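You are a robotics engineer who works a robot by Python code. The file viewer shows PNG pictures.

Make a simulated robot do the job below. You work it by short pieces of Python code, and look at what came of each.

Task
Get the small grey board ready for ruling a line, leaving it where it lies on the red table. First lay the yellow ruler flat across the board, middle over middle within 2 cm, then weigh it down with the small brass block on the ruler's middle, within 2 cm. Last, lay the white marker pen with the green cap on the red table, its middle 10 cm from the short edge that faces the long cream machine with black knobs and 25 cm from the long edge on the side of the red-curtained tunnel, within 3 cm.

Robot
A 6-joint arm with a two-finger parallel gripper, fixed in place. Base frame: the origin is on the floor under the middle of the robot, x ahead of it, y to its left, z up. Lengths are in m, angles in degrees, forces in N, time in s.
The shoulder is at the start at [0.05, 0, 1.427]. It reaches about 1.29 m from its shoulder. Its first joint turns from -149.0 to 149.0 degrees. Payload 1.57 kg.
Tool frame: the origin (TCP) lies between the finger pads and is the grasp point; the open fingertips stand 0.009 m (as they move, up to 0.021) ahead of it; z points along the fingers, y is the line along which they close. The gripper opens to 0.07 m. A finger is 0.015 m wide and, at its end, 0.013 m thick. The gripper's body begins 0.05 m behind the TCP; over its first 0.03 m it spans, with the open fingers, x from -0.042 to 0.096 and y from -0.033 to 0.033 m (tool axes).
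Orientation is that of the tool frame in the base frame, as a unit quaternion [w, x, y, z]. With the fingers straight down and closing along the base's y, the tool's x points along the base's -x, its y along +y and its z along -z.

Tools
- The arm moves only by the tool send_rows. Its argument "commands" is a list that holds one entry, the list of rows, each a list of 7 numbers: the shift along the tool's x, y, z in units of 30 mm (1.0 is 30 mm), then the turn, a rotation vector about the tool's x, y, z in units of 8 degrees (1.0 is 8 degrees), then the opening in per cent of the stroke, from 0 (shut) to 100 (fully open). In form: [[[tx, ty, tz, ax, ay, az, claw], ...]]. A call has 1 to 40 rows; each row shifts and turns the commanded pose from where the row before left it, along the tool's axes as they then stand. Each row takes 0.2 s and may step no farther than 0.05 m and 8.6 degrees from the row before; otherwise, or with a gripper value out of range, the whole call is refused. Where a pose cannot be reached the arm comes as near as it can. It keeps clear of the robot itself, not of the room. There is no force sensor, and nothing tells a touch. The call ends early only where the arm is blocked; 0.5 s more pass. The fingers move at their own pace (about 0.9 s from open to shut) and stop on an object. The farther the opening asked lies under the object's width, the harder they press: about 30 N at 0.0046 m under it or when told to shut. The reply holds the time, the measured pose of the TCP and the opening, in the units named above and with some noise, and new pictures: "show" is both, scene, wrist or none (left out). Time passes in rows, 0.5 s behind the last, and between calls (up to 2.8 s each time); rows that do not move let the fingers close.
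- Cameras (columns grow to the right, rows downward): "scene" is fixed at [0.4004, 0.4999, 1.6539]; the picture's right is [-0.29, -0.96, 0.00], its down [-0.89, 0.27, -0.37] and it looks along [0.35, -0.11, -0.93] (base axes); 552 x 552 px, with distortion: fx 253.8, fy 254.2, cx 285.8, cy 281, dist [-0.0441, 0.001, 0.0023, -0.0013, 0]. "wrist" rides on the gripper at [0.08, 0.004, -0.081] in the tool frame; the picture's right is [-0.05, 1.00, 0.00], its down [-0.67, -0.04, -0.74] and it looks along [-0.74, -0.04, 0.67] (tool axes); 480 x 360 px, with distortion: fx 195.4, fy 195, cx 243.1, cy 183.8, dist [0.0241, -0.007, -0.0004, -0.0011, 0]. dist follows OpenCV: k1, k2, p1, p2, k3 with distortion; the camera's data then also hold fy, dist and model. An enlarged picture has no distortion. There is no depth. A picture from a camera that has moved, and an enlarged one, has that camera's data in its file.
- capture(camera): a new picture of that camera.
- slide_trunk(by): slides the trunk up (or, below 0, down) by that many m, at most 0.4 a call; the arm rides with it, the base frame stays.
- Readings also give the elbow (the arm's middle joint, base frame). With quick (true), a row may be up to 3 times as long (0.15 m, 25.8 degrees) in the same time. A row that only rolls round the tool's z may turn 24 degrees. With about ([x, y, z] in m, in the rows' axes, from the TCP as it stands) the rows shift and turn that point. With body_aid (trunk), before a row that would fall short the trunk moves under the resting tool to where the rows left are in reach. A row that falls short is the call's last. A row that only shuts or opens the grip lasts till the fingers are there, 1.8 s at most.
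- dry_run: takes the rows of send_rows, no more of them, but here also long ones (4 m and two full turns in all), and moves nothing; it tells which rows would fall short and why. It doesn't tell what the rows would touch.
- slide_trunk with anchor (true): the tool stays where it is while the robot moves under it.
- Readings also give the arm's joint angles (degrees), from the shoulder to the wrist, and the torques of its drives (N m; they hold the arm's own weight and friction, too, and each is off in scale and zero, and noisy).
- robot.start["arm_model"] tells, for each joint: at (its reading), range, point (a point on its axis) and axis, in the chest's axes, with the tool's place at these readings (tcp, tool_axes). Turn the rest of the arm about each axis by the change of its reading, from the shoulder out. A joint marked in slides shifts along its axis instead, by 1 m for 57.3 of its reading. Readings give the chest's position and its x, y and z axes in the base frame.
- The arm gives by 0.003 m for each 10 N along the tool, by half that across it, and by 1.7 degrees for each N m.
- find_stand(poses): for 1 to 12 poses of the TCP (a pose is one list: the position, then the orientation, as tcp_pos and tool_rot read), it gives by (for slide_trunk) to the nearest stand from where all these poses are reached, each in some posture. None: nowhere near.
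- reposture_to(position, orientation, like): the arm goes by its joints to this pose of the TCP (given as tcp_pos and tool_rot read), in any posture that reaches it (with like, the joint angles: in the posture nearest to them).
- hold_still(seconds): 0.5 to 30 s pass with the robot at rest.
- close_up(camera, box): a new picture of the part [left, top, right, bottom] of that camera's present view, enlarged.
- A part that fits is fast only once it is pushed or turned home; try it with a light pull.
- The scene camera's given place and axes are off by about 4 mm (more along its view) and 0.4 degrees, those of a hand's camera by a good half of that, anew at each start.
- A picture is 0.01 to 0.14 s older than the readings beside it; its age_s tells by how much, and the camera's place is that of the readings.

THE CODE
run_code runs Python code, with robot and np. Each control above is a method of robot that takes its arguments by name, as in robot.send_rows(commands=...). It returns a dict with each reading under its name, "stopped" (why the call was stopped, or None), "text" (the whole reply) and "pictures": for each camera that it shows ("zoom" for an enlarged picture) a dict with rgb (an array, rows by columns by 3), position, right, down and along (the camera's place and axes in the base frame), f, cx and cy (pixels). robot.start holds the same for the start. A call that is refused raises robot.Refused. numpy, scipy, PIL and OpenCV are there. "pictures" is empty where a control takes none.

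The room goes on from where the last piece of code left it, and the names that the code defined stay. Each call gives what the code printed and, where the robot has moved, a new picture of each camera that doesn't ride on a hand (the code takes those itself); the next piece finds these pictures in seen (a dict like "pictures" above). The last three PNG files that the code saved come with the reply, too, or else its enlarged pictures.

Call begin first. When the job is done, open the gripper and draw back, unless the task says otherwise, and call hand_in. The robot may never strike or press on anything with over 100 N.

Request:
begin()

```text
The code runs in /workdir/runs/start0.
clock: 0.0
tcp_pos: [0.6567, 0.0054, 1.2416]
tool_rot: [0.0, 0.0, 1.0, 0.0]
opening: 0.0696
joint angles: [-0.6, 0.0, 4.2, 3.1, 0.0, -90.0, 0.6]
joint torques: [0.01, 0.0, -0.29, -0.19, 0.01, -0.02, 0.01]
elbow: [0.5597, 0.0079, 1.4265]
trunk travel left (down, up): [-0.922, 0.048]
chest position: [0.0003, 0.0003, 1.4266]
chest axes: [[1.0, -0.0002, -0.0001], [0.0002, 1.0, 0.0], [0.0001, 0.0, 1.0]]
at 0 s; pictures: scene
```

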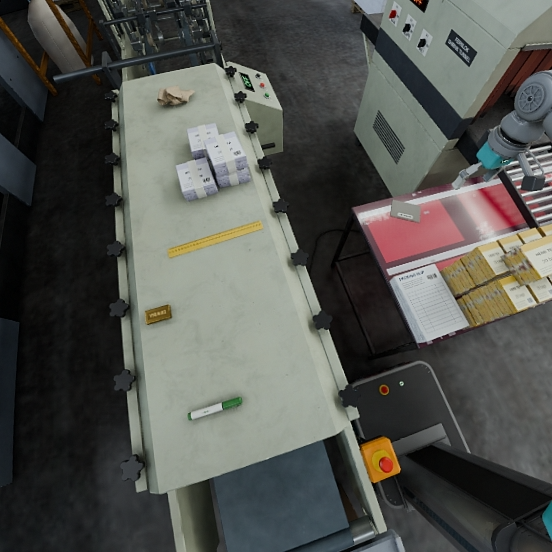

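```python
import json
def pp(d):
    for k,v in d.items():
        if k=='pictures':
            for c,p in v.items():
                print(c,{a:(b if a!='rgb' else b.shape) for a,b in p.items()})
        else: print(k,v)
pp(robot.start)
r=robot.close_up(camera='scene',box=[340,150,552,362])
pp(r)
r=robot.close_up(camera='scene',box=[110,200,340,440])
r=robot.capture(camera='wrist')
pp(r)
from PIL import Image
Image.fromarray(r['pictures']['wrist']['rgb']).save('w.png')
```

```text
stopped None
text clock: 0.0
tcp_pos: [0.6567, 0.0054, 1.2416]
tool_rot: [0.0, 0.0, 1.0, 0.0]
opening: 0.0696
joint angles: [-0.6, 0.0, 4.2, 3.1, 0.0, -90.0, 0.6]
joint torques: [0.01, 0.0, -0.29, -0.19, 0.01, -0.02, 0.01]
elbow: [0.5597, 0.0079, 1.4265]
trunk travel left (down, up): [-0.922, 0.048]
chest position: [0.0003, 0.0003, 1.4266]
chest axes: [[1.0, -0.0002, -0.0001], [0.0002, 1.0, 0.0], [0.0001, 0.0, 1.0]]
clock 0.0
tcp_pos [0.6567, 0.0054, 1.2416]
tool_rot [0.0, 0.0, 1.0, 0.0]
opening 0.0696
joint angles [-0.6, 0.0, 4.2, 3.1, 0.0, -90.0, 0.6]
joint torques [0.01, 0.0, -0.29, -0.19, 0.01, -0.02, 0.01]
elbow [0.5597, 0.0079, 1.4265]
trunk travel left (down, up) [-0.922, 0.048]
chest position [0.0003, 0.0003, 1.4266]
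chest axes [[1.0, -0.0002, -0.0001], [0.0002, 1.0, 0.0], [0.0001, 0.0, 1.0]]
scene {'position': array([0.4004, 0.4999, 1.6539]), 'right': array([-0.2881, -0.9576,  0.    ]), 'down': array([-0.8907,  0.268 , -0.3672]), 'along': array([ 0.3516, -0.1058, -0.9302]), 'f': 253.8, 'cx': 285.8, 'cy': 281.0, 'fy': 254.2, 'dist': array([-0.0441,  0.001 ,  0.0023, -0.0013,  0.    ]), 'model': 'radial', 'age_s': 0.104, 'rgb': (552, 552, 3)}
wrist {'position': array([0.5766, 0.0108, 1.3217]), 'right': array([ 5.380e-02,  9.986e-01, -1.000e-04]), 'down': array([ 0.6651, -0.0358,  0.7459]), 'along': array([ 0.7448, -0.0402, -0.6661]), 'f': 195.4, 'cx': 243.1, 'cy': 183.8, 'fy': 195.0, 'dist': array([ 0.0241, -0.007 , -0.0004, -0.0011,  0.    ]), 'model': 'radial', 'age_s': 0.017, 'rgb': (360, 480, 3)}
arm_model {'at': [-0.64, 0.0, 4.17, 3.06, 0.0, -90.0, 0.65], 'range': [[-147.0, 147.0], [0.0, 0.0], [0.0, 18.0], [0.0, 18.0], [-164.0, 164.0], [-115.0, 115.0], [-172.0, 172.0]], 'point': [[0.0499, 0.0, -0.1098], [0.0499, 0.0, 0.0002], [0.4827, 0.0048, 0.0002], [0.5561, 0.0056, 0.0002], [0.5561, 0.0056, 0.0002], [0.6561, 0.0067, 0.0002], [0.6561, 0.0067, -0.0648]], 'axis': [[0.0001, 0.0, -1.0], [0.0, 0.0, 0.0], [0.9999, 0.0111, 0.0001], [0.9999, 0.0111, 0.0001], [0.9999, 0.0111, 0.0001], [0.0111, -0.9999, 0.0], [0.0, 0.0, -1.0]], 'slides': [False, False, True, True, False, False, False], 'tcp': [0.6561, 0.0067, -0.1859], 'tool_axes': [[-1.0, 0.0002, 0.0], [0.0002, 1.0, 0.0], [0.0, 0.0, -1.0]]}
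stopped None
text 2.36 times; it has an f, cx and cy of its own
2.36 times; it has an f, cx and cy of its own 
zoom {'position': array([0.4004, 0.4999, 1.6539]), 'right': array([-0.2881, -0.9576,  0.    ]), 'down': array([-0.8907,  0.268 , -0.3672]), 'along': array([ 0.3516, -0.1058, -0.9302]), 'f': 599.9, 'cx': -128.7, 'cy': 343.4, 'age_s': 0.104, 'rgb': (552, 552, 3)}
stopped None
text taken
taken 
wrist {'position': array([0.5766, 0.0108, 1.3217]), 'right': array([ 5.380e-02,  9.986e-01, -1.000e-04]), 'down': array([ 0.6651, -0.0358,  0.7459]), 'along': array([ 0.7448, -0.0402, -0.6661]), 'f': 195.4, 'cx': 243.1, 'cy': 183.8, 'fy': 195.0, 'dist': array([ 0.0241, -0.007 , -0.0004, -0.0011,  0.    ]), 'model': 'radial', 'age_s': 0.017, 'rgb': (360, 480, 3)}
at 0 s; pictures: w.png
```

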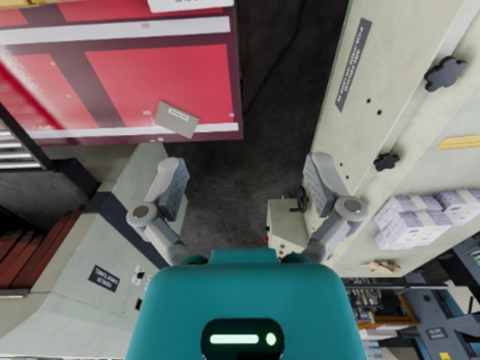

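```python
def save(p,name,scale=1):
    im=Image.fromarray(p['rgb'])
    if scale!=1: im=im.resize((int(im.width*scale),int(im.height*scale)),Image.LANCZOS)
    im.save(name)
Z={}
def zoom(cam,box,name,scale=1):
    r=robot.close_up(camera=cam,box=box)
    p=r['pictures']['zoom']; Z[name]=p
    save(p,name+'.png',scale)
    return p
zoom('scene',[340,150,552,362],'z1',1.6)
zoom('scene',[110,200,340,440],'z2',1.6)
S0=robot.capture(camera='scene')['pictures']['scene']
save(S0,'s0.png',2)
```

```text
at 0 s; pictures: z1.png, z2.png, s0.png
```

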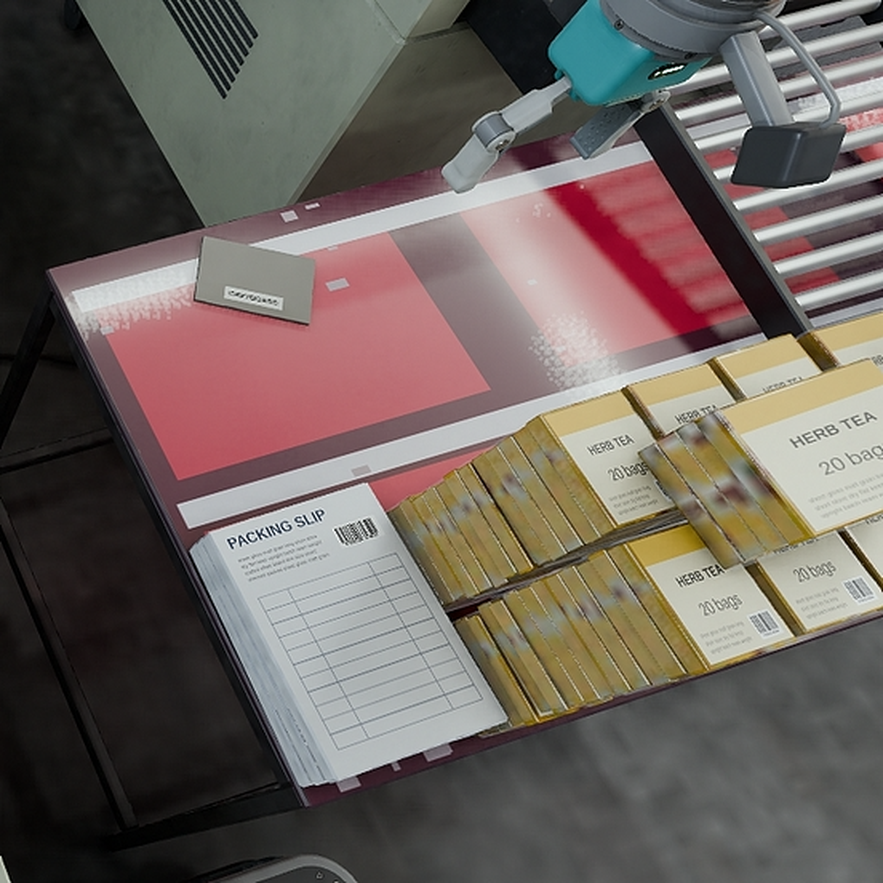

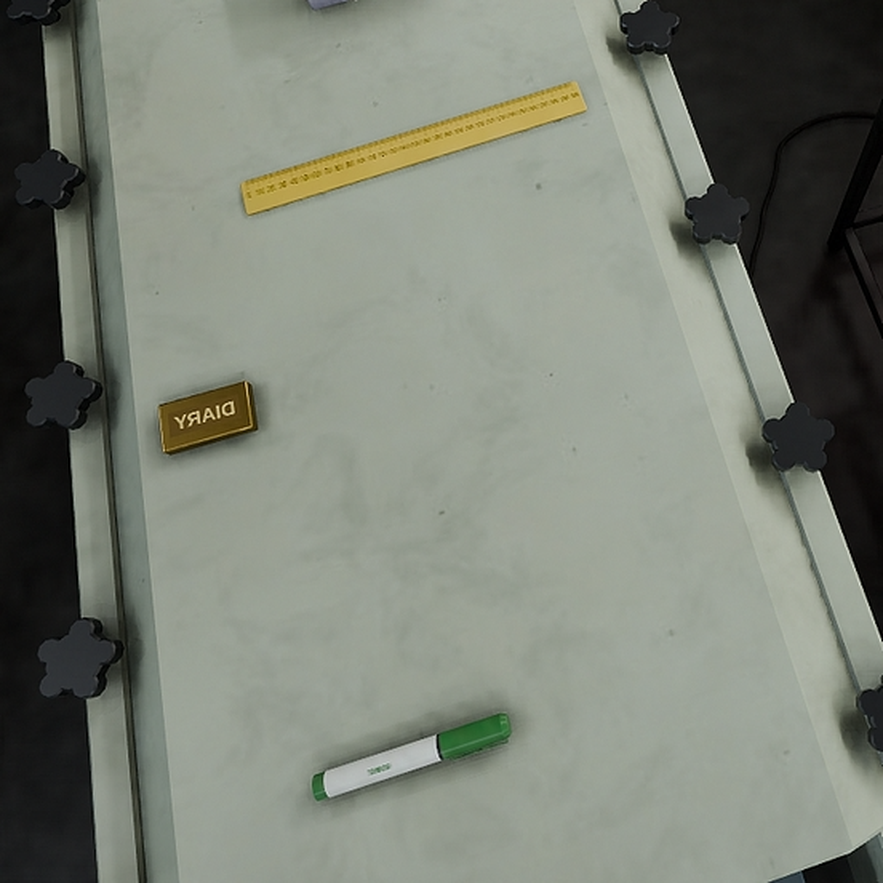

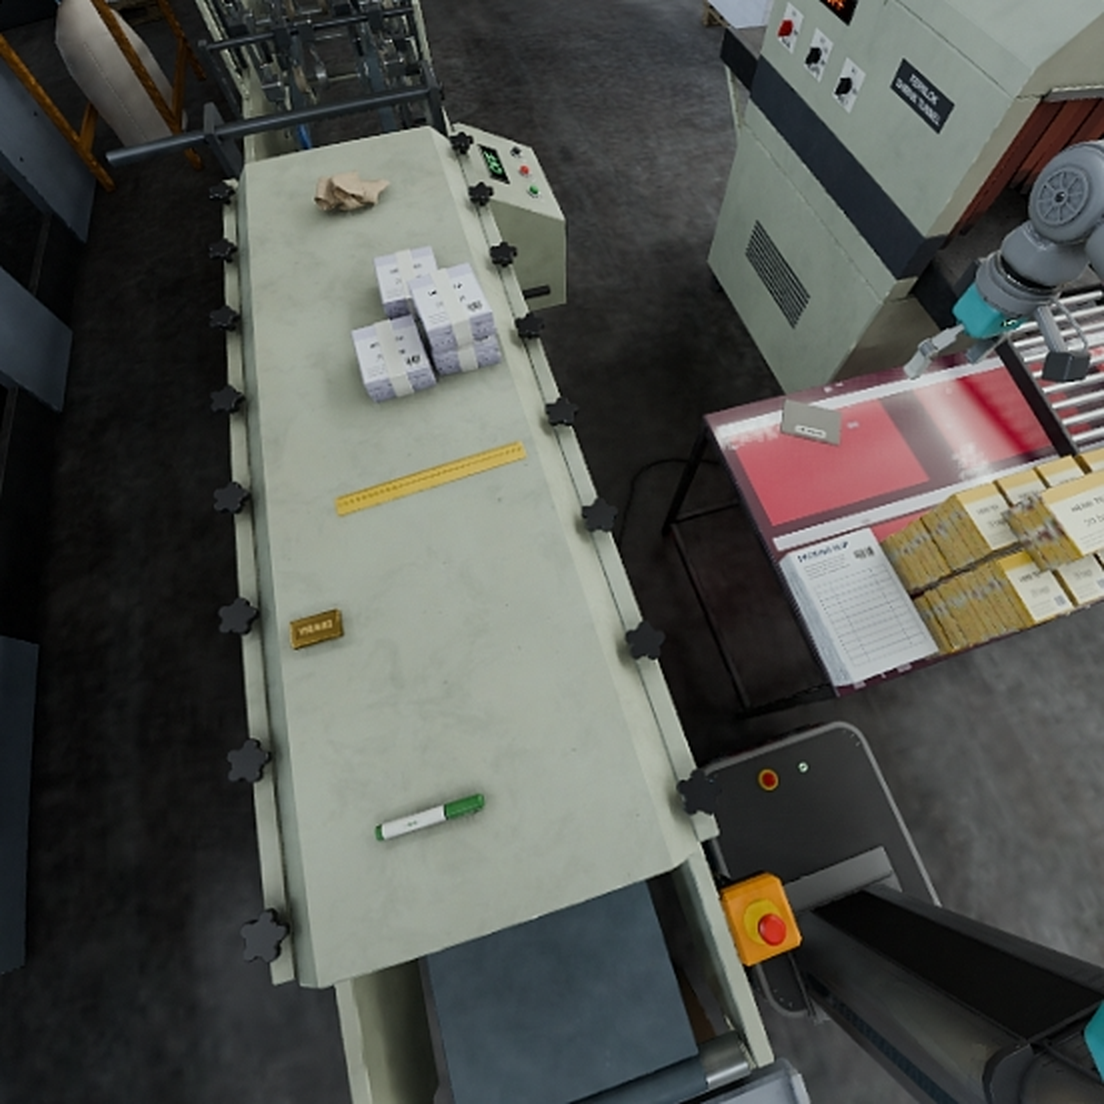

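```python
import cv2
from scipy.spatial.transform import Rotation as Rot
def camR(p):
    M=np.stack([p['right'],p['down'],p['along']],1)
    U,_,Vt=np.linalg.svd(M); return U@Vt
def Kd(p):
    K=np.array([[p['f'],0,p['cx']],[0,p.get('fy',p['f']),p['cy']],[0,0,1.]])
    return K,np.array(p.get('dist',np.zeros(5)),float)
def ray(p,u,v):
    K,d=Kd(p)
    n=cv2.undistortPointsIter(np.array([[[u,v]]],float),K,d,None,None,(cv2.TERM_CRITERIA_COUNT|cv2.TERM_CRITERIA_EPS,50,1e-9))[0,0]
    r=camR(p)@np.array([n[0],n[1],1.]); return np.array(p['position'],float),r/np.linalg.norm(r)
def onz(p,u,v,z):
    o,r=ray(p,u,v); return o+r*(z-o[2])/r[2]
def proj(p,P):
    K,d=Kd(p); P=np.atleast_2d(P)
    c=(P-p['position'])@camR(p)
    return cv2.projectPoints(c.reshape(-1,1,3),np.zeros(3),np.zeros(3),K,d)[0].reshape(-1,2)
def tri(obs):
    A=np.zeros((3,3));b=np.zeros(3);R=[]
    for p,u,v in obs:
        o,r=ray(p,u,v);M=np.eye(3)-np.outer(r,r);A+=M;b+=M@o;R.append((o,M))
    X=np.linalg.solve(A,b)
    return X,[round(float(np.linalg.norm(M@(X-o))),4) for o,M in R]
np.set_printoptions(precision=4,suppress=True)
zoom('wrist',[130,70,250,160],'wz1',2)
zoom('scene',[340,180,432,272],'sz1',1.6)
zoom('wrist',[360,120,480,260],'wz2',2)
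for k in ['wz1','sz1','wz2']: print(k,Z[k]['rgb'].shape,Z[k]['f'],Z[k]['cx'],Z[k]['cy'])
```

```text
wz1 (358, 480, 3) 782.3 450.4 452.9
sz1 (552, 552, 3) 1460.7 -313.2 600.8
wz2 (358, 480, 3) 503.4 -145.5 163.2
at 0 s; pictures: wz1.png, sz1.png, wz2.png
```

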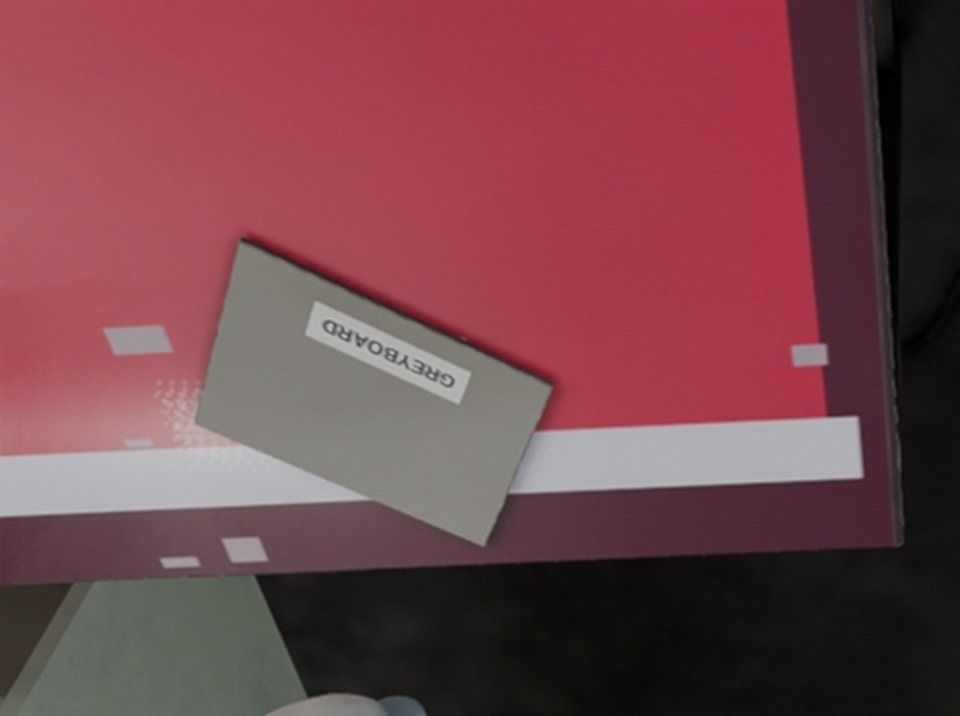

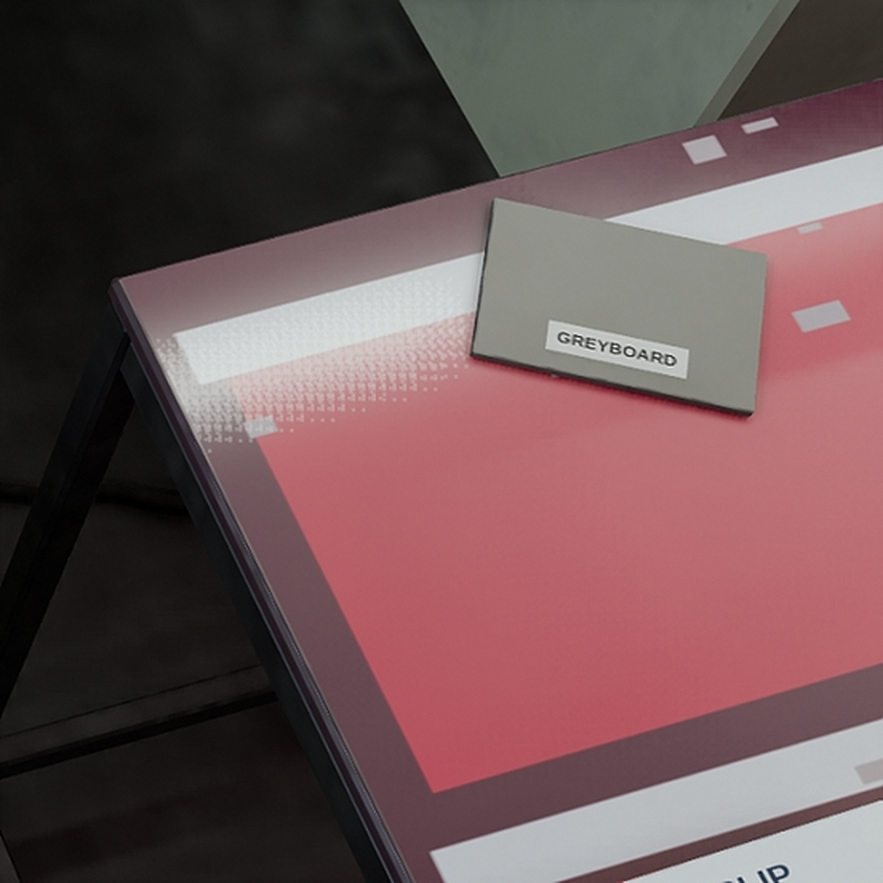

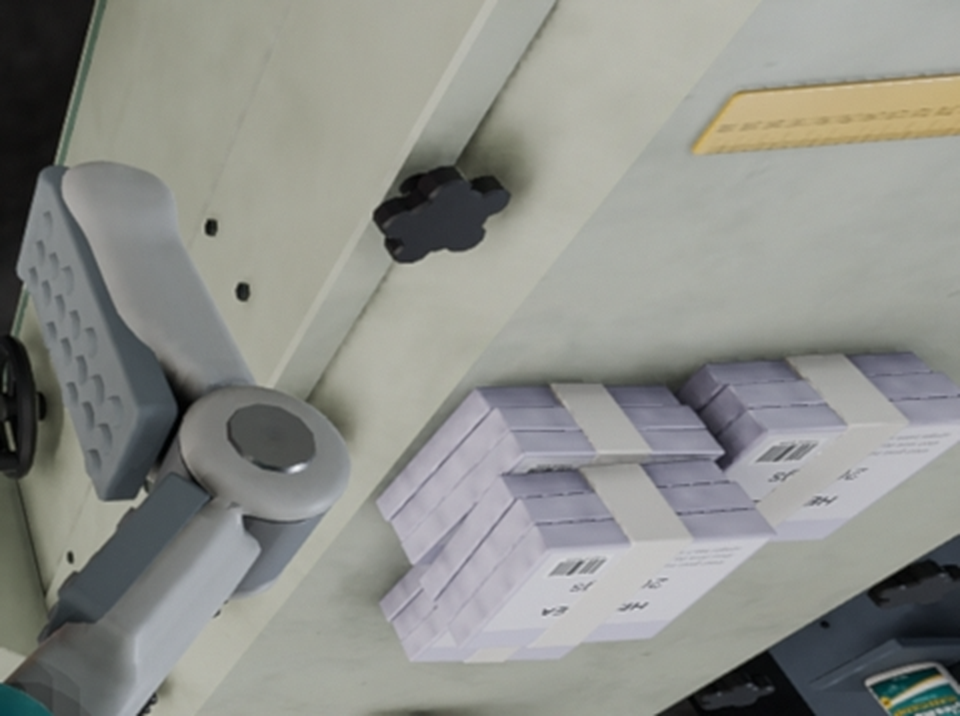

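```python
def zp(name,u,v,s): return (Z[name],(u+.5)/s-.5,(v+.5)/s-.5)
pairs={'b1':((241,240),(753,411)),'b2':((552,387),(472,354)),'b3':((485,546),(494,198)),'b4':((195,422),(767,255)),
'corner':((899,546),(119,280)),'white':((863,477),(174,333)),'mark':((139,340),(821,316)),'mark2':((245,550),(704,149))}
for k,(a,b) in pairs.items(): print(k,*tri([zp('wz1',*a,2),zp('sz1',*b,1.6)]))
print('ruler',*tri([zp('wz2',693,154,2),zp('z2',577,81,1.6)]))
print('ruler',*tri([zp('wz2',737,92,2),zp('z2',587,110,1.6)]))
print('knob',*tri([zp('wz2',441,218,2),zp('z2',650,24,1.6)]))
```

```text
b1 [ 0.8574 -0.2718  0.6995] [0.003, 0.003]
b2 [ 0.9342 -0.1638  0.6878] [0.0021, 0.0021]
b3 [ 1.0172 -0.2155  0.6874] [0.0029, 0.0029]
b4 [ 0.9406 -0.3259  0.6943] [0.0035, 0.0035]
corner [ 1.028  -0.0148  0.6853] [0.0017, 0.0017]
white [ 0.9906 -0.0296  0.6835] [0.0023, 0.0023]
mark [ 0.9    -0.3338  0.695 ] [0.003, 0.003]
mark2 [ 1.0153 -0.334   0.6852] [0.0034, 0.0034]
ruler [0.8879 0.4389 0.9609] [0.0008, 0.0008]
ruler [0.8565 0.4379 0.9587] [0.0012, 0.0012]
knob [0.9357 0.3558 0.9492] [0.0029, 0.0029]
at 0 s; pictures: none, as the robot has not moved
```

```python
for k,pts in {'ruler':[(241,183),(577,81),(587,110),(248,214)],'block':[(160,403),(249,381),(255,426),(165,451)],'pen':[(313,787),(510,725)],'top':[(178,880),(850,850),(572,0),(98,0)]}.items():
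    for uv in pts: print(k,onz(*zp('z2',*uv,1.6),0.96))
for uv in [(48,270),(303,805),(632,125),(815,330),(190,548),(368,482),(510,722),(330,785)]:
    print('table',uv,onz(*zp('z1',*uv,1.6),0.69))
for uv,z in [((1099,1020),1.2),((770,930),.96),((1010,510),.8),((1104,330),.75),((940,235),.8),((1020,180),.9)]:
    print(uv,onz(S0,uv[0]/2,uv[1]/2,z))
print(robot.find_stand(poses=[[0.87,0.59,0.97,0,0,1,0],[0.65,0.80,0.97,0,0,1,0],[0.33,0.64,0.97,0,0,1,0]]))
print(robot.find_stand(poses=[[0.94,-0.245,0.70,0,0,1,0],[0.78,-0.11,0.70,0,0,1,0]]))
```

```text
ruler [0.8718 0.7442 0.96  ]
ruler [0.8895 0.4387 0.96  ]
ruler [0.857  0.4379 0.96  ]
ruler [0.8399 0.7422 0.96  ]
block [0.6926 0.8294 0.96  ]
block [0.6905 0.76   0.96  ]
block [0.6525 0.7601 0.96  ]
block [0.6528 0.8291 0.96  ]
pen [0.3902 0.7543 0.96  ]
pen [0.3889 0.6176 0.96  ]
top [0.3617 0.8474 0.96  ]
top [0.2504 0.4185 0.96  ]
top [0.979  0.4202 0.96  ]
top [1.1083 0.8498 0.96  ]
table (48, 270) [ 1.027  -0.0117  0.69  ]
table (303, 805) [ 0.3648 -0.0084  0.69  ]
table (632, 125) [ 1.0211 -0.8311  0.69  ]
table (815, 330) [ 0.6843 -0.8505  0.69  ]
table (190, 548) [ 0.6436 -0.0196  0.69  ]
table (368, 482) [ 0.6587 -0.2431  0.69  ]
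table (510, 722) [ 0.3781 -0.2468  0.69  ]
table (330, 785) [ 0.3744 -0.0429  0.69  ]
(1099, 1020) [0.0982 0.169  1.2   ]
(770, 930) [0.1542 0.331  0.96  ]
(1010, 510) [ 0.5817 -0.4552  0.8   ]
(1104, 330) [ 0.9636 -1.0943  0.75  ]
(940, 235) [ 1.3245 -0.7813  0.8   ]
(1020, 180) [ 1.3586 -0.9804  0.9   ]
{'stopped': None, 'text': 'by: None', 'by': None, 'pictures': {}}
{'stopped': None, 'text': 'by: None', 'by': None, 'pictures': {}}
at 0 s; pictures: scene
```

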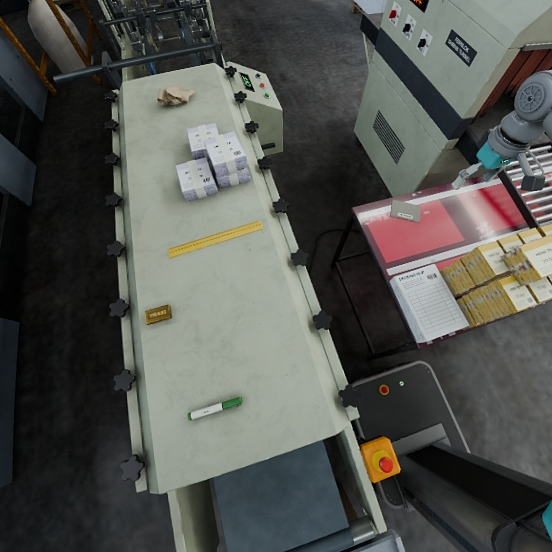

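```python
for P in [[0.87,0.59,0.97],[0.67,0.795,0.97],[0.39,0.68,0.97],[0.94,-0.245,0.70],[0.78,-0.11,0.70],[0.7,0,1.2416],[0.7,0,1.1]]:
    print(P,robot.find_stand(poses=[P+[0,0,1,0]])['text'])
for rows in [[[0,0,1,0,0,0,100]],[[0,0,1,0,0,0,100]]*5,[[0,1,0,0,0,0,100]]*15,[[-1,0,0,0,0,0,100]]*15,[[0,0,0,0,1,0,100]]*5]:
    print(rows[0],len(rows),robot.dry_run(commands=[rows])['text'])
```

```text
[0.87, 0.59, 0.97] by: None
[0.67, 0.795, 0.97] by: None
[0.39, 0.68, 0.97] by: None
[0.94, -0.245, 0.7] by: None
[0.78, -0.11, 0.7] by: None
[0.7, 0, 1.2416] by: 0.0
[0.7, 0, 1.1] by: None
[0, 0, 1, 0, 0, 0, 100] 1 would fall short: row 1 (row 1: the arm can't take that pose from this posture; short by 0.03 m and 0.0 degrees; no clear posture reaches the last pose from here; with body_aid the robot looks for a place from which the rows are in reach)
[0, 0, 1, 0, 0, 0, 100] 5 would fall short: row 1, 2, 3, 4, 5 (row 1: the arm can't take that pose from this posture; short by 0.03 m and 0.0 degrees; the last pose is in reach with the trunk moved by -0.15 m; with body_aid the robot looks for a place from which the rows are in reach)
[0, 1, 0, 0, 0, 0, 100] 15 every row is in reach
[-1, 0, 0, 0, 0, 0, 100] 15 every row is in reach
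[0, 0, 0, 0, 1, 0, 100] 5 would fall short: row 2, 3, 4, 5 (row 2: the arm can't take that pose from this posture; short by 0.002 m and 8.0 degrees; no clear posture reaches the last pose from here; with body_aid the robot looks for a place from which the rows are in reach)
at 0 s; pictures: scene
```

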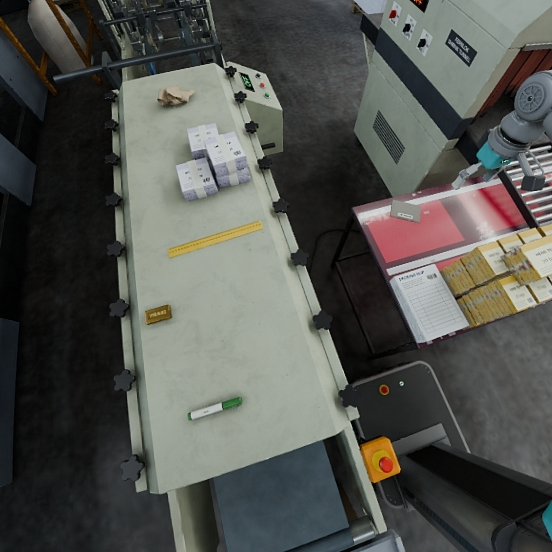

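```python
ST={'xy':np.array([0.6567,0.0054]),'yaw':0.0,'claw':100}
LAST={}
def show(r,tag=''):
    global LAST
    LAST=r
    q=r['tool_rot']; R=Rot.from_quat([q[1],q[2],q[3],q[0]]).as_matrix()
    yaw=np.degrees(np.arctan2(-R[1,0],-R[0,0]))
    print(tag,'t',r.get('clock'),'tcp',r['tcp_pos'],'yaw %.2f'%yaw,'zax',R[:,2],'open',r['opening'],'J',r['joint angles'],'T',r['joint torques'],'stop',r['stopped'])
    return r
def Rt(yaw): return Rot.from_euler('z',yaw,degrees=True).as_matrix()@np.diag([-1,1,-1.])
def plan(xy,yaw=None,step=0.03,astep=6,claw=None,smooth=True):
    p0=ST['xy'].copy();y0=ST['yaw'];xy=np.array(xy,float)
    if yaw is None: yaw=y0
    if claw is None: claw=ST['claw']
    k=1.5 if smooth else 1
    n=int(max(1,np.ceil(k*np.linalg.norm(xy-p0)/step),np.ceil(k*abs(yaw-y0)/astep)))
    s=np.linspace(0,1,n+1)
    if smooth: s=3*s**2-2*s**3
    rows=[]
    for a,b in zip(s[:-1],s[1:]):
        d=np.r_[(xy-p0)*(b-a),0]; t=Rt(y0+(yaw-y0)*a).T@d/0.03
        rows.append([float(t[0]),float(t[1]),0.,0.,0.,float(-(yaw-y0)*(b-a)/8),float(claw)])
    return rows,xy,yaw,claw
def move(xy,yaw=None,**kw):
    rows,xy,yaw,claw=plan(xy,yaw,**kw)
    assert len(rows)<=40,len(rows)
    d=robot.dry_run(commands=[rows])['text']
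    if 'every row is in reach' not in d: raise Exception(d)
    r=robot.send_rows(commands=[rows])
    ST.update(xy=xy,yaw=yaw,claw=claw)
    show(r,'move')
    if r['stopped']: raise Exception(r['text'])
    return r
def grip(c,n=1):
    r=robot.send_rows(commands=[[[0,0,0,0,0,0,float(c)]]*n]); ST['claw']=c
    return show(r,'grip')
def trunk(by):
    r=robot.slide_trunk(by=float(by)); show(r,'trunk')
    if r['stopped']: raise Exception(r['text'])
    return r
def toz(z): return trunk(z-LAST['tcp_pos'][2])
W={}
def wcap(name,scale=2):
    p=robot.capture(camera='wrist')['pictures']['wrist']; p['tcp']=np.array(LAST['tcp_pos']);p['q']=LAST['tool_rot'];W[name]=p
    if scale: save(p,name+'.png',scale)
    return p
ims=[]
for c in [100,70,45,25,0]:
    r=grip(c,2)
    p=robot.close_up(camera='wrist',box=[140,100,340,250])['pictures']['zoom']; Z['f%d'%c]=p; p['tcp']=np.array(r['tcp_pos']);p['op']=r['opening']
    ims.append(p['rgb'])
print(r['text'])
ims.append(np.zeros_like(ims[0]))
Image.fromarray(np.vstack([np.hstack(ims[:3]),np.hstack(ims[3:])])).save('f.png')
print(ims[0].shape)
grip(100,2)
```

```text
grip t 0.6 tcp [0.6566, 0.0055, 1.2416] yaw -0.00 zax [ 0.  0. -1.] open 0.0696 J [-0.6, 0.0, 4.2, 3.1, 0.0, -90.0, 0.7] T [0.27, 0.01, -0.06, -0.2, 0.0, -0.02, 0.01] stop None
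grip t 1.6 tcp [0.6567, 0.0055, 1.2416] yaw -0.00 zax [ 0.  0. -1.] open 0.0486 J [-0.6, 0.0, 4.2, 3.1, 0.0, -90.0, 0.7] T [0.1, 0.01, 0.22, -0.15, 0.0, 0.0, 0.02] stop None
grip t 2.8 tcp [0.6568, 0.0055, 1.2416] yaw -0.00 zax [ 0.  0. -1.] open 0.0314 J [-0.7, 0.0, 4.2, 3.1, 0.0, -90.0, 0.7] T [0.01, 0.0, 0.23, 0.08, -0.01, -0.02, 0.01] stop None
grip t 3.8 tcp [0.6569, 0.0056, 1.2416] yaw -0.00 zax [ 0.  0. -1.] open 0.0175 J [-0.7, 0.0, 4.2, 3.1, 0.0, -90.0, 0.7] T [0.08, 0.02, -0.04, -0.01, -0.01, -0.02, 0.02] stop None
grip t 4.8 tcp [0.657, 0.0056, 1.2416] yaw -0.00 zax [ 0.  0. -1.] open 0.0 J [-0.7, 0.0, 4.2, 3.1, 0.0, -90.0, 0.7] T [0.14, 0.01, -0.03, -0.12, 0.0, -0.02, 0.01] stop None
clock: 4.8
tcp_pos: [0.657, 0.0056, 1.2416]
tool_rot: [0.0, 0.0, 1.0, 0.0]
opening: 0.0
joint angles: [-0.7, 0.0, 4.2, 3.1, 0.0, -90.0, 0.7]
joint torques: [0.14, 0.01, -0.03, -0.12, 0.0, -0.02, 0.01]
elbow: [0.5583, 0.0066, 1.4261]
joints allow a turn about the tool's z of: [170.0, -170.0]
trunk travel left (down, up): [-0.922, 0.048]
chest position: [0.0003, 0.0003, 1.4266]
chest axes: [[1.0, -0.0002, -0.0001], [0.0002, 1.0, 0.0], [0.0001, 0.0, 1.0]]
(358, 480, 3)
grip t 6.3 tcp [0.6559, 0.0066, 1.2404] yaw -0.00 zax [-0.002  0.    -1.   ] open 0.0699 J [-0.7, 0.0, 4.2, 3.1, 0.0, -90.1, 0.7] T [0.0, 0.0, -0.33, 0.03, -0.01, -0.02, 0.01] stop None
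at 6 s; pictures: scene, f.png
```

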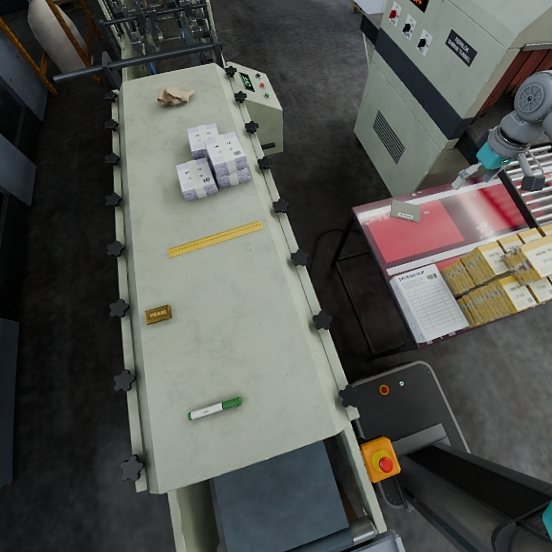

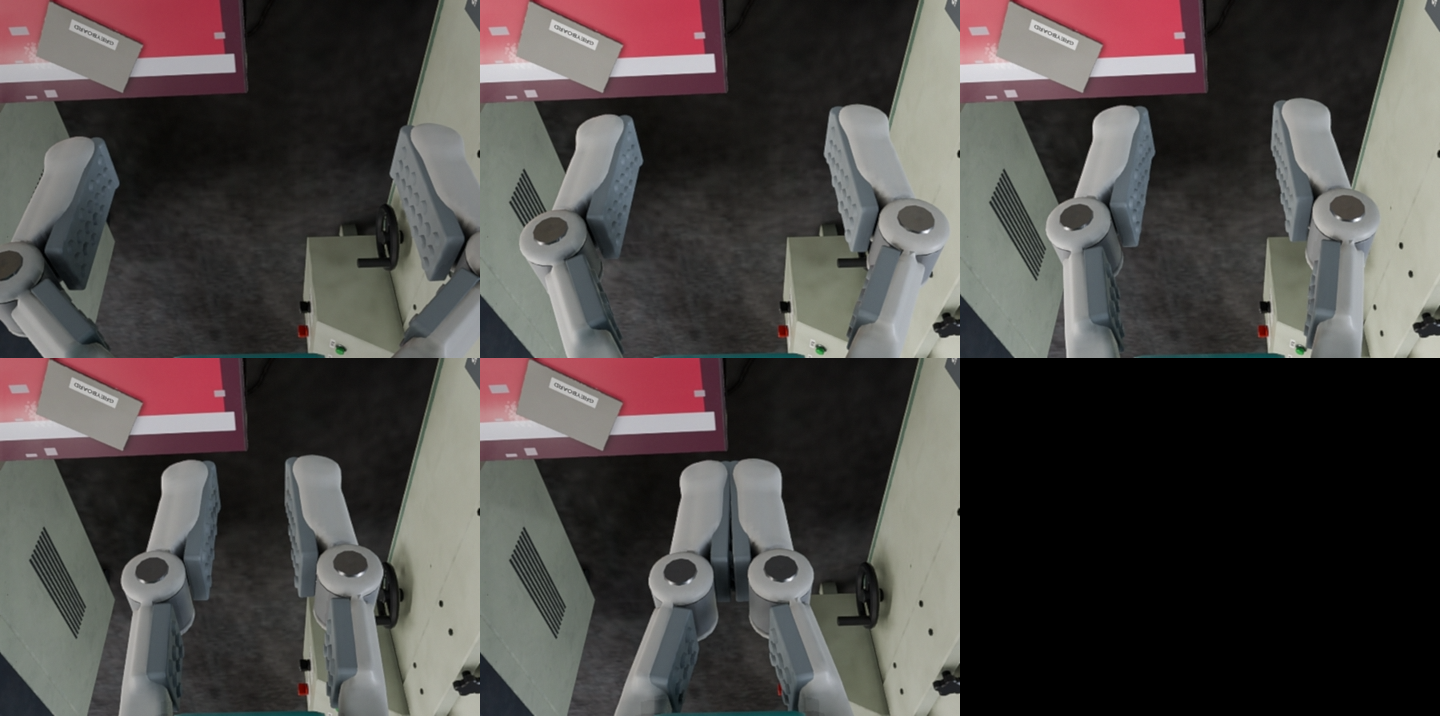

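```python
tips={100:[(103,139),(404,126)],70:[(632-480,115),(831-480,107)],45:[(1147-960,107),(1275-960,101)],25:[(214,461-358),(288,458-358)],0:[(728-480,461-358),(732-480,461-358)]}
for c,pts in tips.items():
    p=Z['f%d'%c]; out=[]
    for uv in pts:
        o,r=ray(p,*uv); o=Rt(0).T@(o-p['tcp']); r=Rt(0).T@r
        out.append(o+r*(0.0075-o[0])/r[0])
    print(c,p['op'],out)
move([0.86,0.50],90)
wcap('a1')
```

```text
100 0.0696 [array([ 0.0075, -0.0334,  0.0062]), array([0.0075, 0.0386, 0.0063])]
70 0.0486 [array([ 0.0075, -0.0226,  0.0147]), array([0.0075, 0.0274, 0.0145])]
45 0.0314 [array([ 0.0075, -0.0139,  0.0174]), array([0.0075, 0.0188, 0.0176])]
25 0.0175 [array([ 0.0075, -0.007 ,  0.0186]), array([0.0075, 0.012 , 0.0185])]
0 0.0 [array([0.0075, 0.0017, 0.018 ]), array([0.0075, 0.0028, 0.0179])]
move t 12.1 tcp [0.8598, 0.5013, 1.2404] yaw 89.92 zax [-0.0014 -0.0014 -1.    ] open 0.0699 J [-31.8, 0.0, 14.0, 13.1, -0.1, -90.0, -58.2] T [0.61, -0.03, -0.34, 0.25, -0.03, 0.0, -0.01] stop None
at 12 s; pictures: scene, a1.png
```

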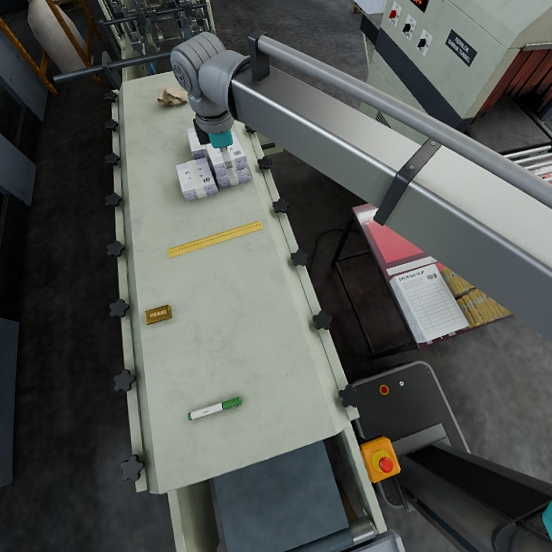

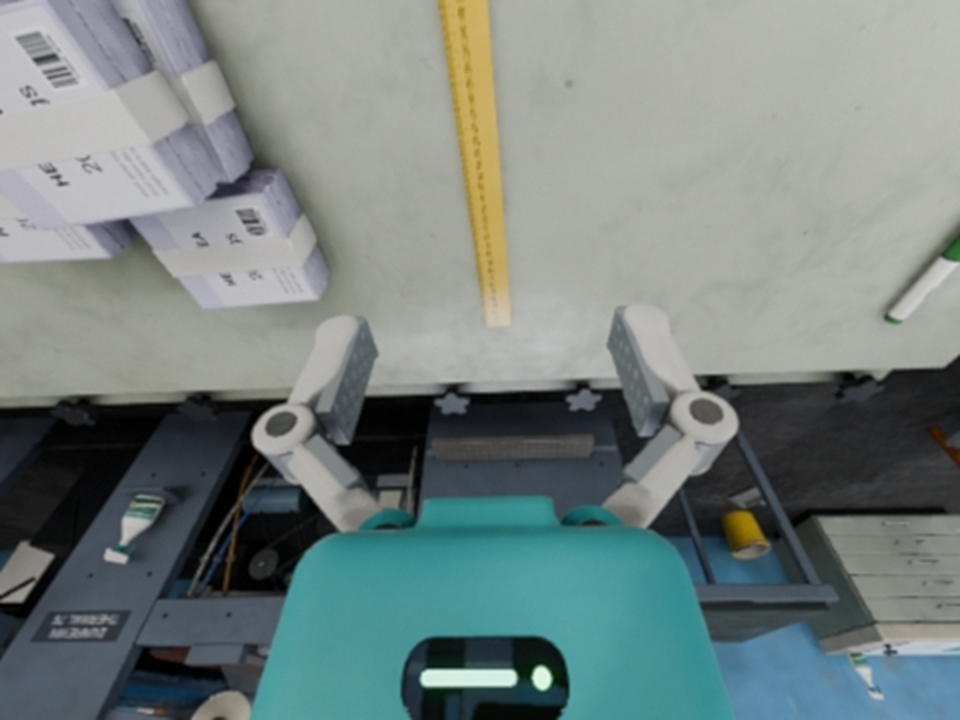

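```python
def wz(name,box):
    p=robot.close_up(camera='wrist',box=box)['pictures']['zoom']; p['tcp']=np.array(LAST['tcp_pos']);p['q']=LAST['tool_rot'];W[name]=p
    return p
def look(name):
    show(robot.hold_still(seconds=0.5),name)
    wcap(name,0)
    wz(name+'L',[20,0,260,180]); wz(name+'R',[220,0,460,180]); wz(name+'C',[140,0,340,150])
look('v1')
move([0.85,0.42],90); look('v2')
move([0.72,0.58],0); look('v3')
move([0.80,0.72],-60); look('v4')
move([0.70,0.62],90); look('v5')
Image.fromarray(np.vstack([np.hstack([W['v%d'%i]['rgb'] for i in (1,2,3)]),np.hstack([W['v%d'%i]['rgb'] for i in (4,5,5)])])).save('v.png')
```

```text
v1 t 12.6 tcp [0.8599, 0.501, 1.2405] yaw 89.84 zax [ 0.  0. -1.] open 0.0699 J [-31.7, 0.0, 14.0, 13.1, -0.1, -90.0, -58.2] T [0.1, 0.01, -0.1, -0.01, -0.02, -0.01, 0.01] stop None
move t 14.1 tcp [0.8497, 0.4219, 1.2403] yaw 89.84 zax [ 0.  0. -1.] open 0.0699 J [-27.8, 0.0, 12.6, 11.7, 0.0, -90.0, -62.2] T [0.31, -0.02, 0.34, 0.3, -0.1, -0.1, 0.0] stop None
v2 t 14.6 tcp [0.8498, 0.4219, 1.2403] yaw 89.84 zax [ 0.  0. -1.] open 0.0699 J [-27.8, 0.0, 12.6, 11.7, -0.1, -90.0, -62.1] T [-0.22, -0.02, 0.04, 0.18, -0.01, -0.01, 0.02] stop None
move t 19.4 tcp [0.7218, 0.5811, 1.2411] yaw 0.11 zax [ 0.002  0.    -1.   ] open 0.0699 J [-41.0, 0.0, 12.1, 11.2, -0.1, -89.9, 40.8] T [-0.15, -0.02, -0.28, -0.17, 0.01, -0.02, 0.03] stop None
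v3 t 19.9 tcp [0.7218, 0.581, 1.2411] yaw 0.11 zax [ 0.002  0.    -1.   ] open 0.0699 J [-41.0, 0.0, 12.1, 11.2, -0.1, -89.9, 40.7] T [0.06, 0.03, -0.04, -0.01, 0.02, -0.02, 0.0] stop None
move t 23.1 tcp [0.8009, 0.7225, 1.2408] yaw -60.00 zax [-0.0035  0.002  -1.    ] open 0.0699 J [-43.9, 0.0, 16.5, 15.7, 0.2, -90.0, 103.9] T [-0.03, 0.03, 0.1, 0.22, -0.05, -0.04, 0.02] stop None
v4 t 23.6 tcp [0.8009, 0.7222, 1.2408] yaw -60.00 zax [-0.0027 -0.0007 -1.    ] open 0.0699 J [-43.9, 0.0, 16.5, 15.7, 0.1, -90.1, 104.0] T [0.07, 0.04, -0.21, -0.06, 0.03, 0.03, -0.01] stop None
move t 31.4 tcp [0.7001, 0.6214, 1.2405] yaw 89.84 zax [-0.0014  0.0042 -1.    ] open 0.0699 J [-43.7, 0.0, 12.4, 11.6, 0.2, -89.9, -46.2] T [0.51, 0.04, 0.15, -0.16, 0.02, -0.01, -0.01] stop None
v5 t 31.9 tcp [0.7002, 0.6213, 1.2406] yaw 89.84 zax [-0.0014  0.0042 -1.    ] open 0.0699 J [-43.7, 0.0, 12.4, 11.6, 0.2, -89.9, -46.3] T [-0.18, -0.03, -0.27, 0.18, -0.04, -0.02, 0.0] stop None
at 32 s; pictures: scene, v.png
```

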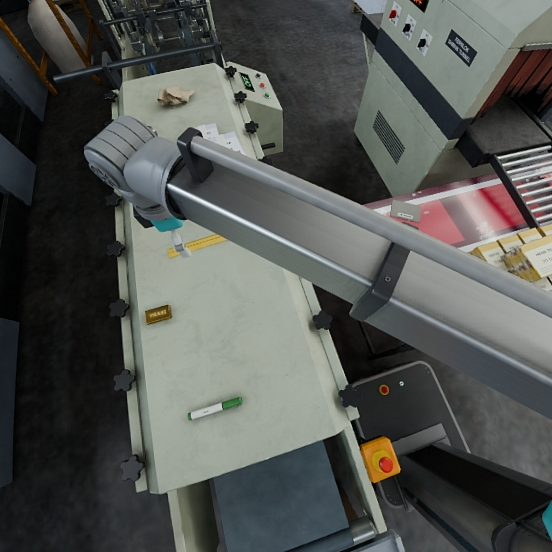

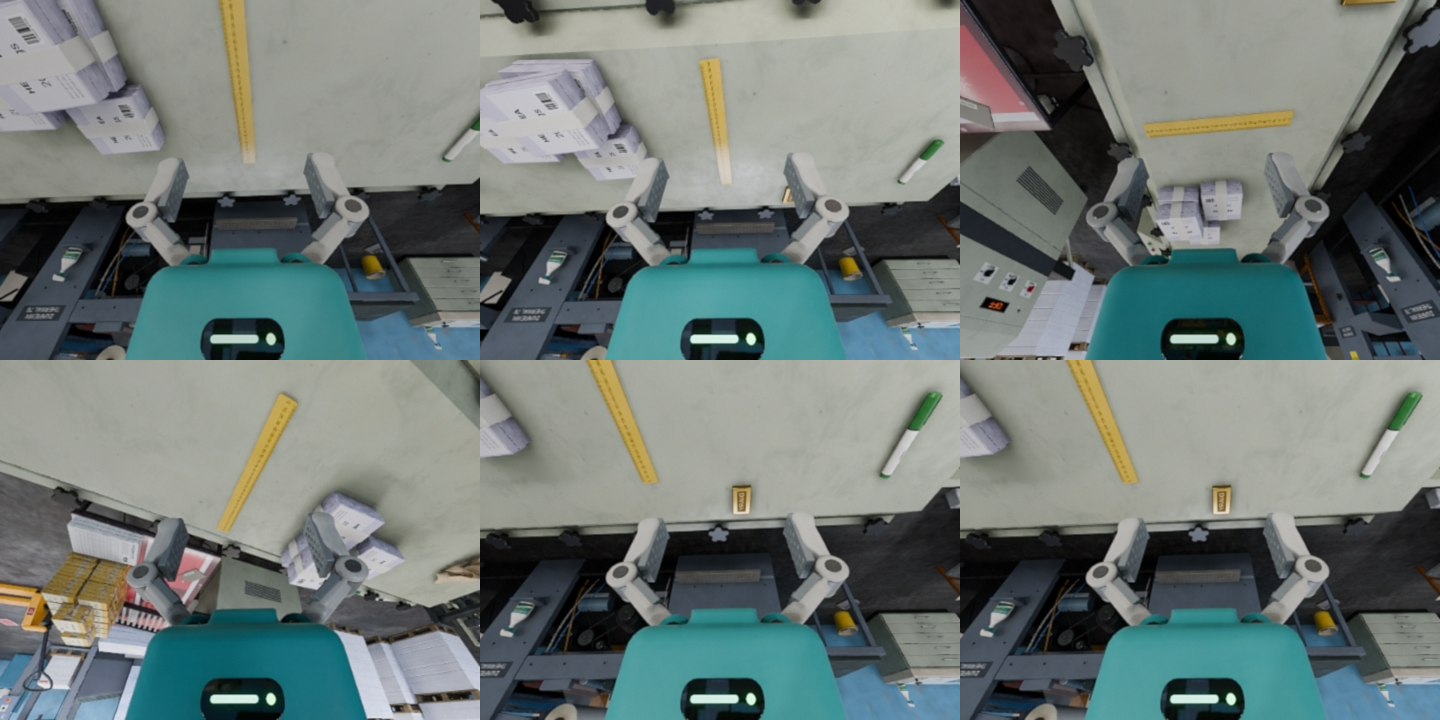

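```python
move([0.84,0.58],90)
toz(1.08); look('v6')
move([0.86,0.50],90); look('v7')
move([0.83,0.56],0); look('v8')
move([0.84,0.66],-60); look('v9')
def ortho(p,z,x0,x1,y0,y1,res=0.0005):
    xs=np.arange(x1,x0,-res); ys=np.arange(y1,y0,-res)
    Y,X=np.meshgrid(ys,xs)
    P=np.stack([X.ravel(),Y.ravel(),np.full(X.size,z)],1)
    uv=proj(p,P).reshape(X.shape+(2,)).astype(np.float32)
    back=(((P-p['position'])@p['along'])<0.01).reshape(X.shape); uv[back]=-10
    return cv2.remap(p['rgb'],uv[...,0],uv[...,1],cv2.INTER_CUBIC)
Image.fromarray(np.vstack([np.hstack([W['v%d'%i]['rgb'] for i in (6,7)]),np.hstack([W['v%d'%i]['rgb'] for i in (8,9)])])).save('v.png')
Image.fromarray(np.vstack([ortho(W[k],0.96,0.83,0.90,0.42,0.76,0.0004) for k in ['v1C','v2C','v3C','v4C','v6C','v7C','v8C','v9C']])).save('o.png')
```

```text
move t 33.8 tcp [0.8402, 0.581, 1.2407] yaw 89.84 zax [-0.0042  0.0042 -1.    ] open 0.0699 J [-36.3, 0.0, 14.7, 14.0, 0.3, -90.0, -53.6] T [-0.75, 0.0, -0.48, -0.25, -0.07, 0.07, 0.0] stop None
trunk t 36.1 tcp [0.8399, 0.5821, 1.0799] yaw 89.84 zax [-0.0014  0.0042 -1.    ] open 0.0699 J [-36.4, 0.0, 14.7, 14.0, 0.2, -90.0, -53.6] T [-0.4, -0.01, 0.12, 0.05, -0.03, 0.02, 0.03] stop None
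v6 t 36.6 tcp [0.8401, 0.5824, 1.0797] yaw 89.84 zax [-0.0014  0.0042 -1.    ] open 0.0699 J [-36.4, 0.0, 14.7, 14.0, 0.2, -90.0, -53.6] T [0.15, 0.02, 0.16, 0.1, -0.02, -0.02, 0.02] stop None
move t 38.0 tcp [0.8594, 0.5019, 1.0803] yaw 90.00 zax [-0.0028  0.0057 -1.    ] open 0.0699 J [-31.7, 0.0, 13.9, 13.2, 0.3, -90.0, -58.2] T [-0.44, 0.01, 0.28, 0.31, -0.11, -0.09, 0.05] stop None
v7 t 38.5 tcp [0.8597, 0.5019, 1.0801] yaw 89.84 zax [-0.0014  0.0042 -1.    ] open 0.0699 J [-31.7, 0.0, 13.9, 13.2, 0.2, -90.0, -58.2] T [0.31, 0.0, -0.35, 0.25, -0.01, -0.02, 0.02] stop None
move t 43.5 tcp [0.83, 0.5626, 1.0804] yaw 0.23 zax [ 0.    -0.004 -1.   ] open 0.0699 J [-35.8, 0.0, 14.1, 13.5, -0.2, -90.1, 35.7] T [0.33, -0.01, 0.16, 0.21, 0.05, -0.01, -0.02] stop None
v8 t 44.0 tcp [0.83, 0.5625, 1.0804] yaw 0.23 zax [ 0.    -0.004 -1.   ] open 0.0699 J [-35.8, 0.0, 14.1, 13.5, -0.1, -90.1, 35.6] T [0.06, 0.02, -0.12, 0.03, 0.01, -0.01, 0.01] stop None
move t 47.4 tcp [0.8403, 0.6612, 1.0814] yaw -59.75 zax [-0.0037 -0.0025 -1.    ] open 0.0699 J [-39.9, 0.0, 16.1, 15.5, -0.1, -90.3, 99.7] T [-0.62, -0.01, 0.45, 0.39, 0.04, 0.07, -0.01] stop None
v9 t 47.9 tcp [0.8404, 0.6615, 1.0813] yaw -59.75 zax [-0.002  -0.0035 -1.    ] open 0.0699 J [-39.9, 0.0, 16.1, 15.5, -0.1, -90.2, 99.7] T [0.16, 0.04, -0.06, 0.05, 0.02, 0.0, 0.0] stop None
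at 48 s; pictures: scene, v.png, o.png
```

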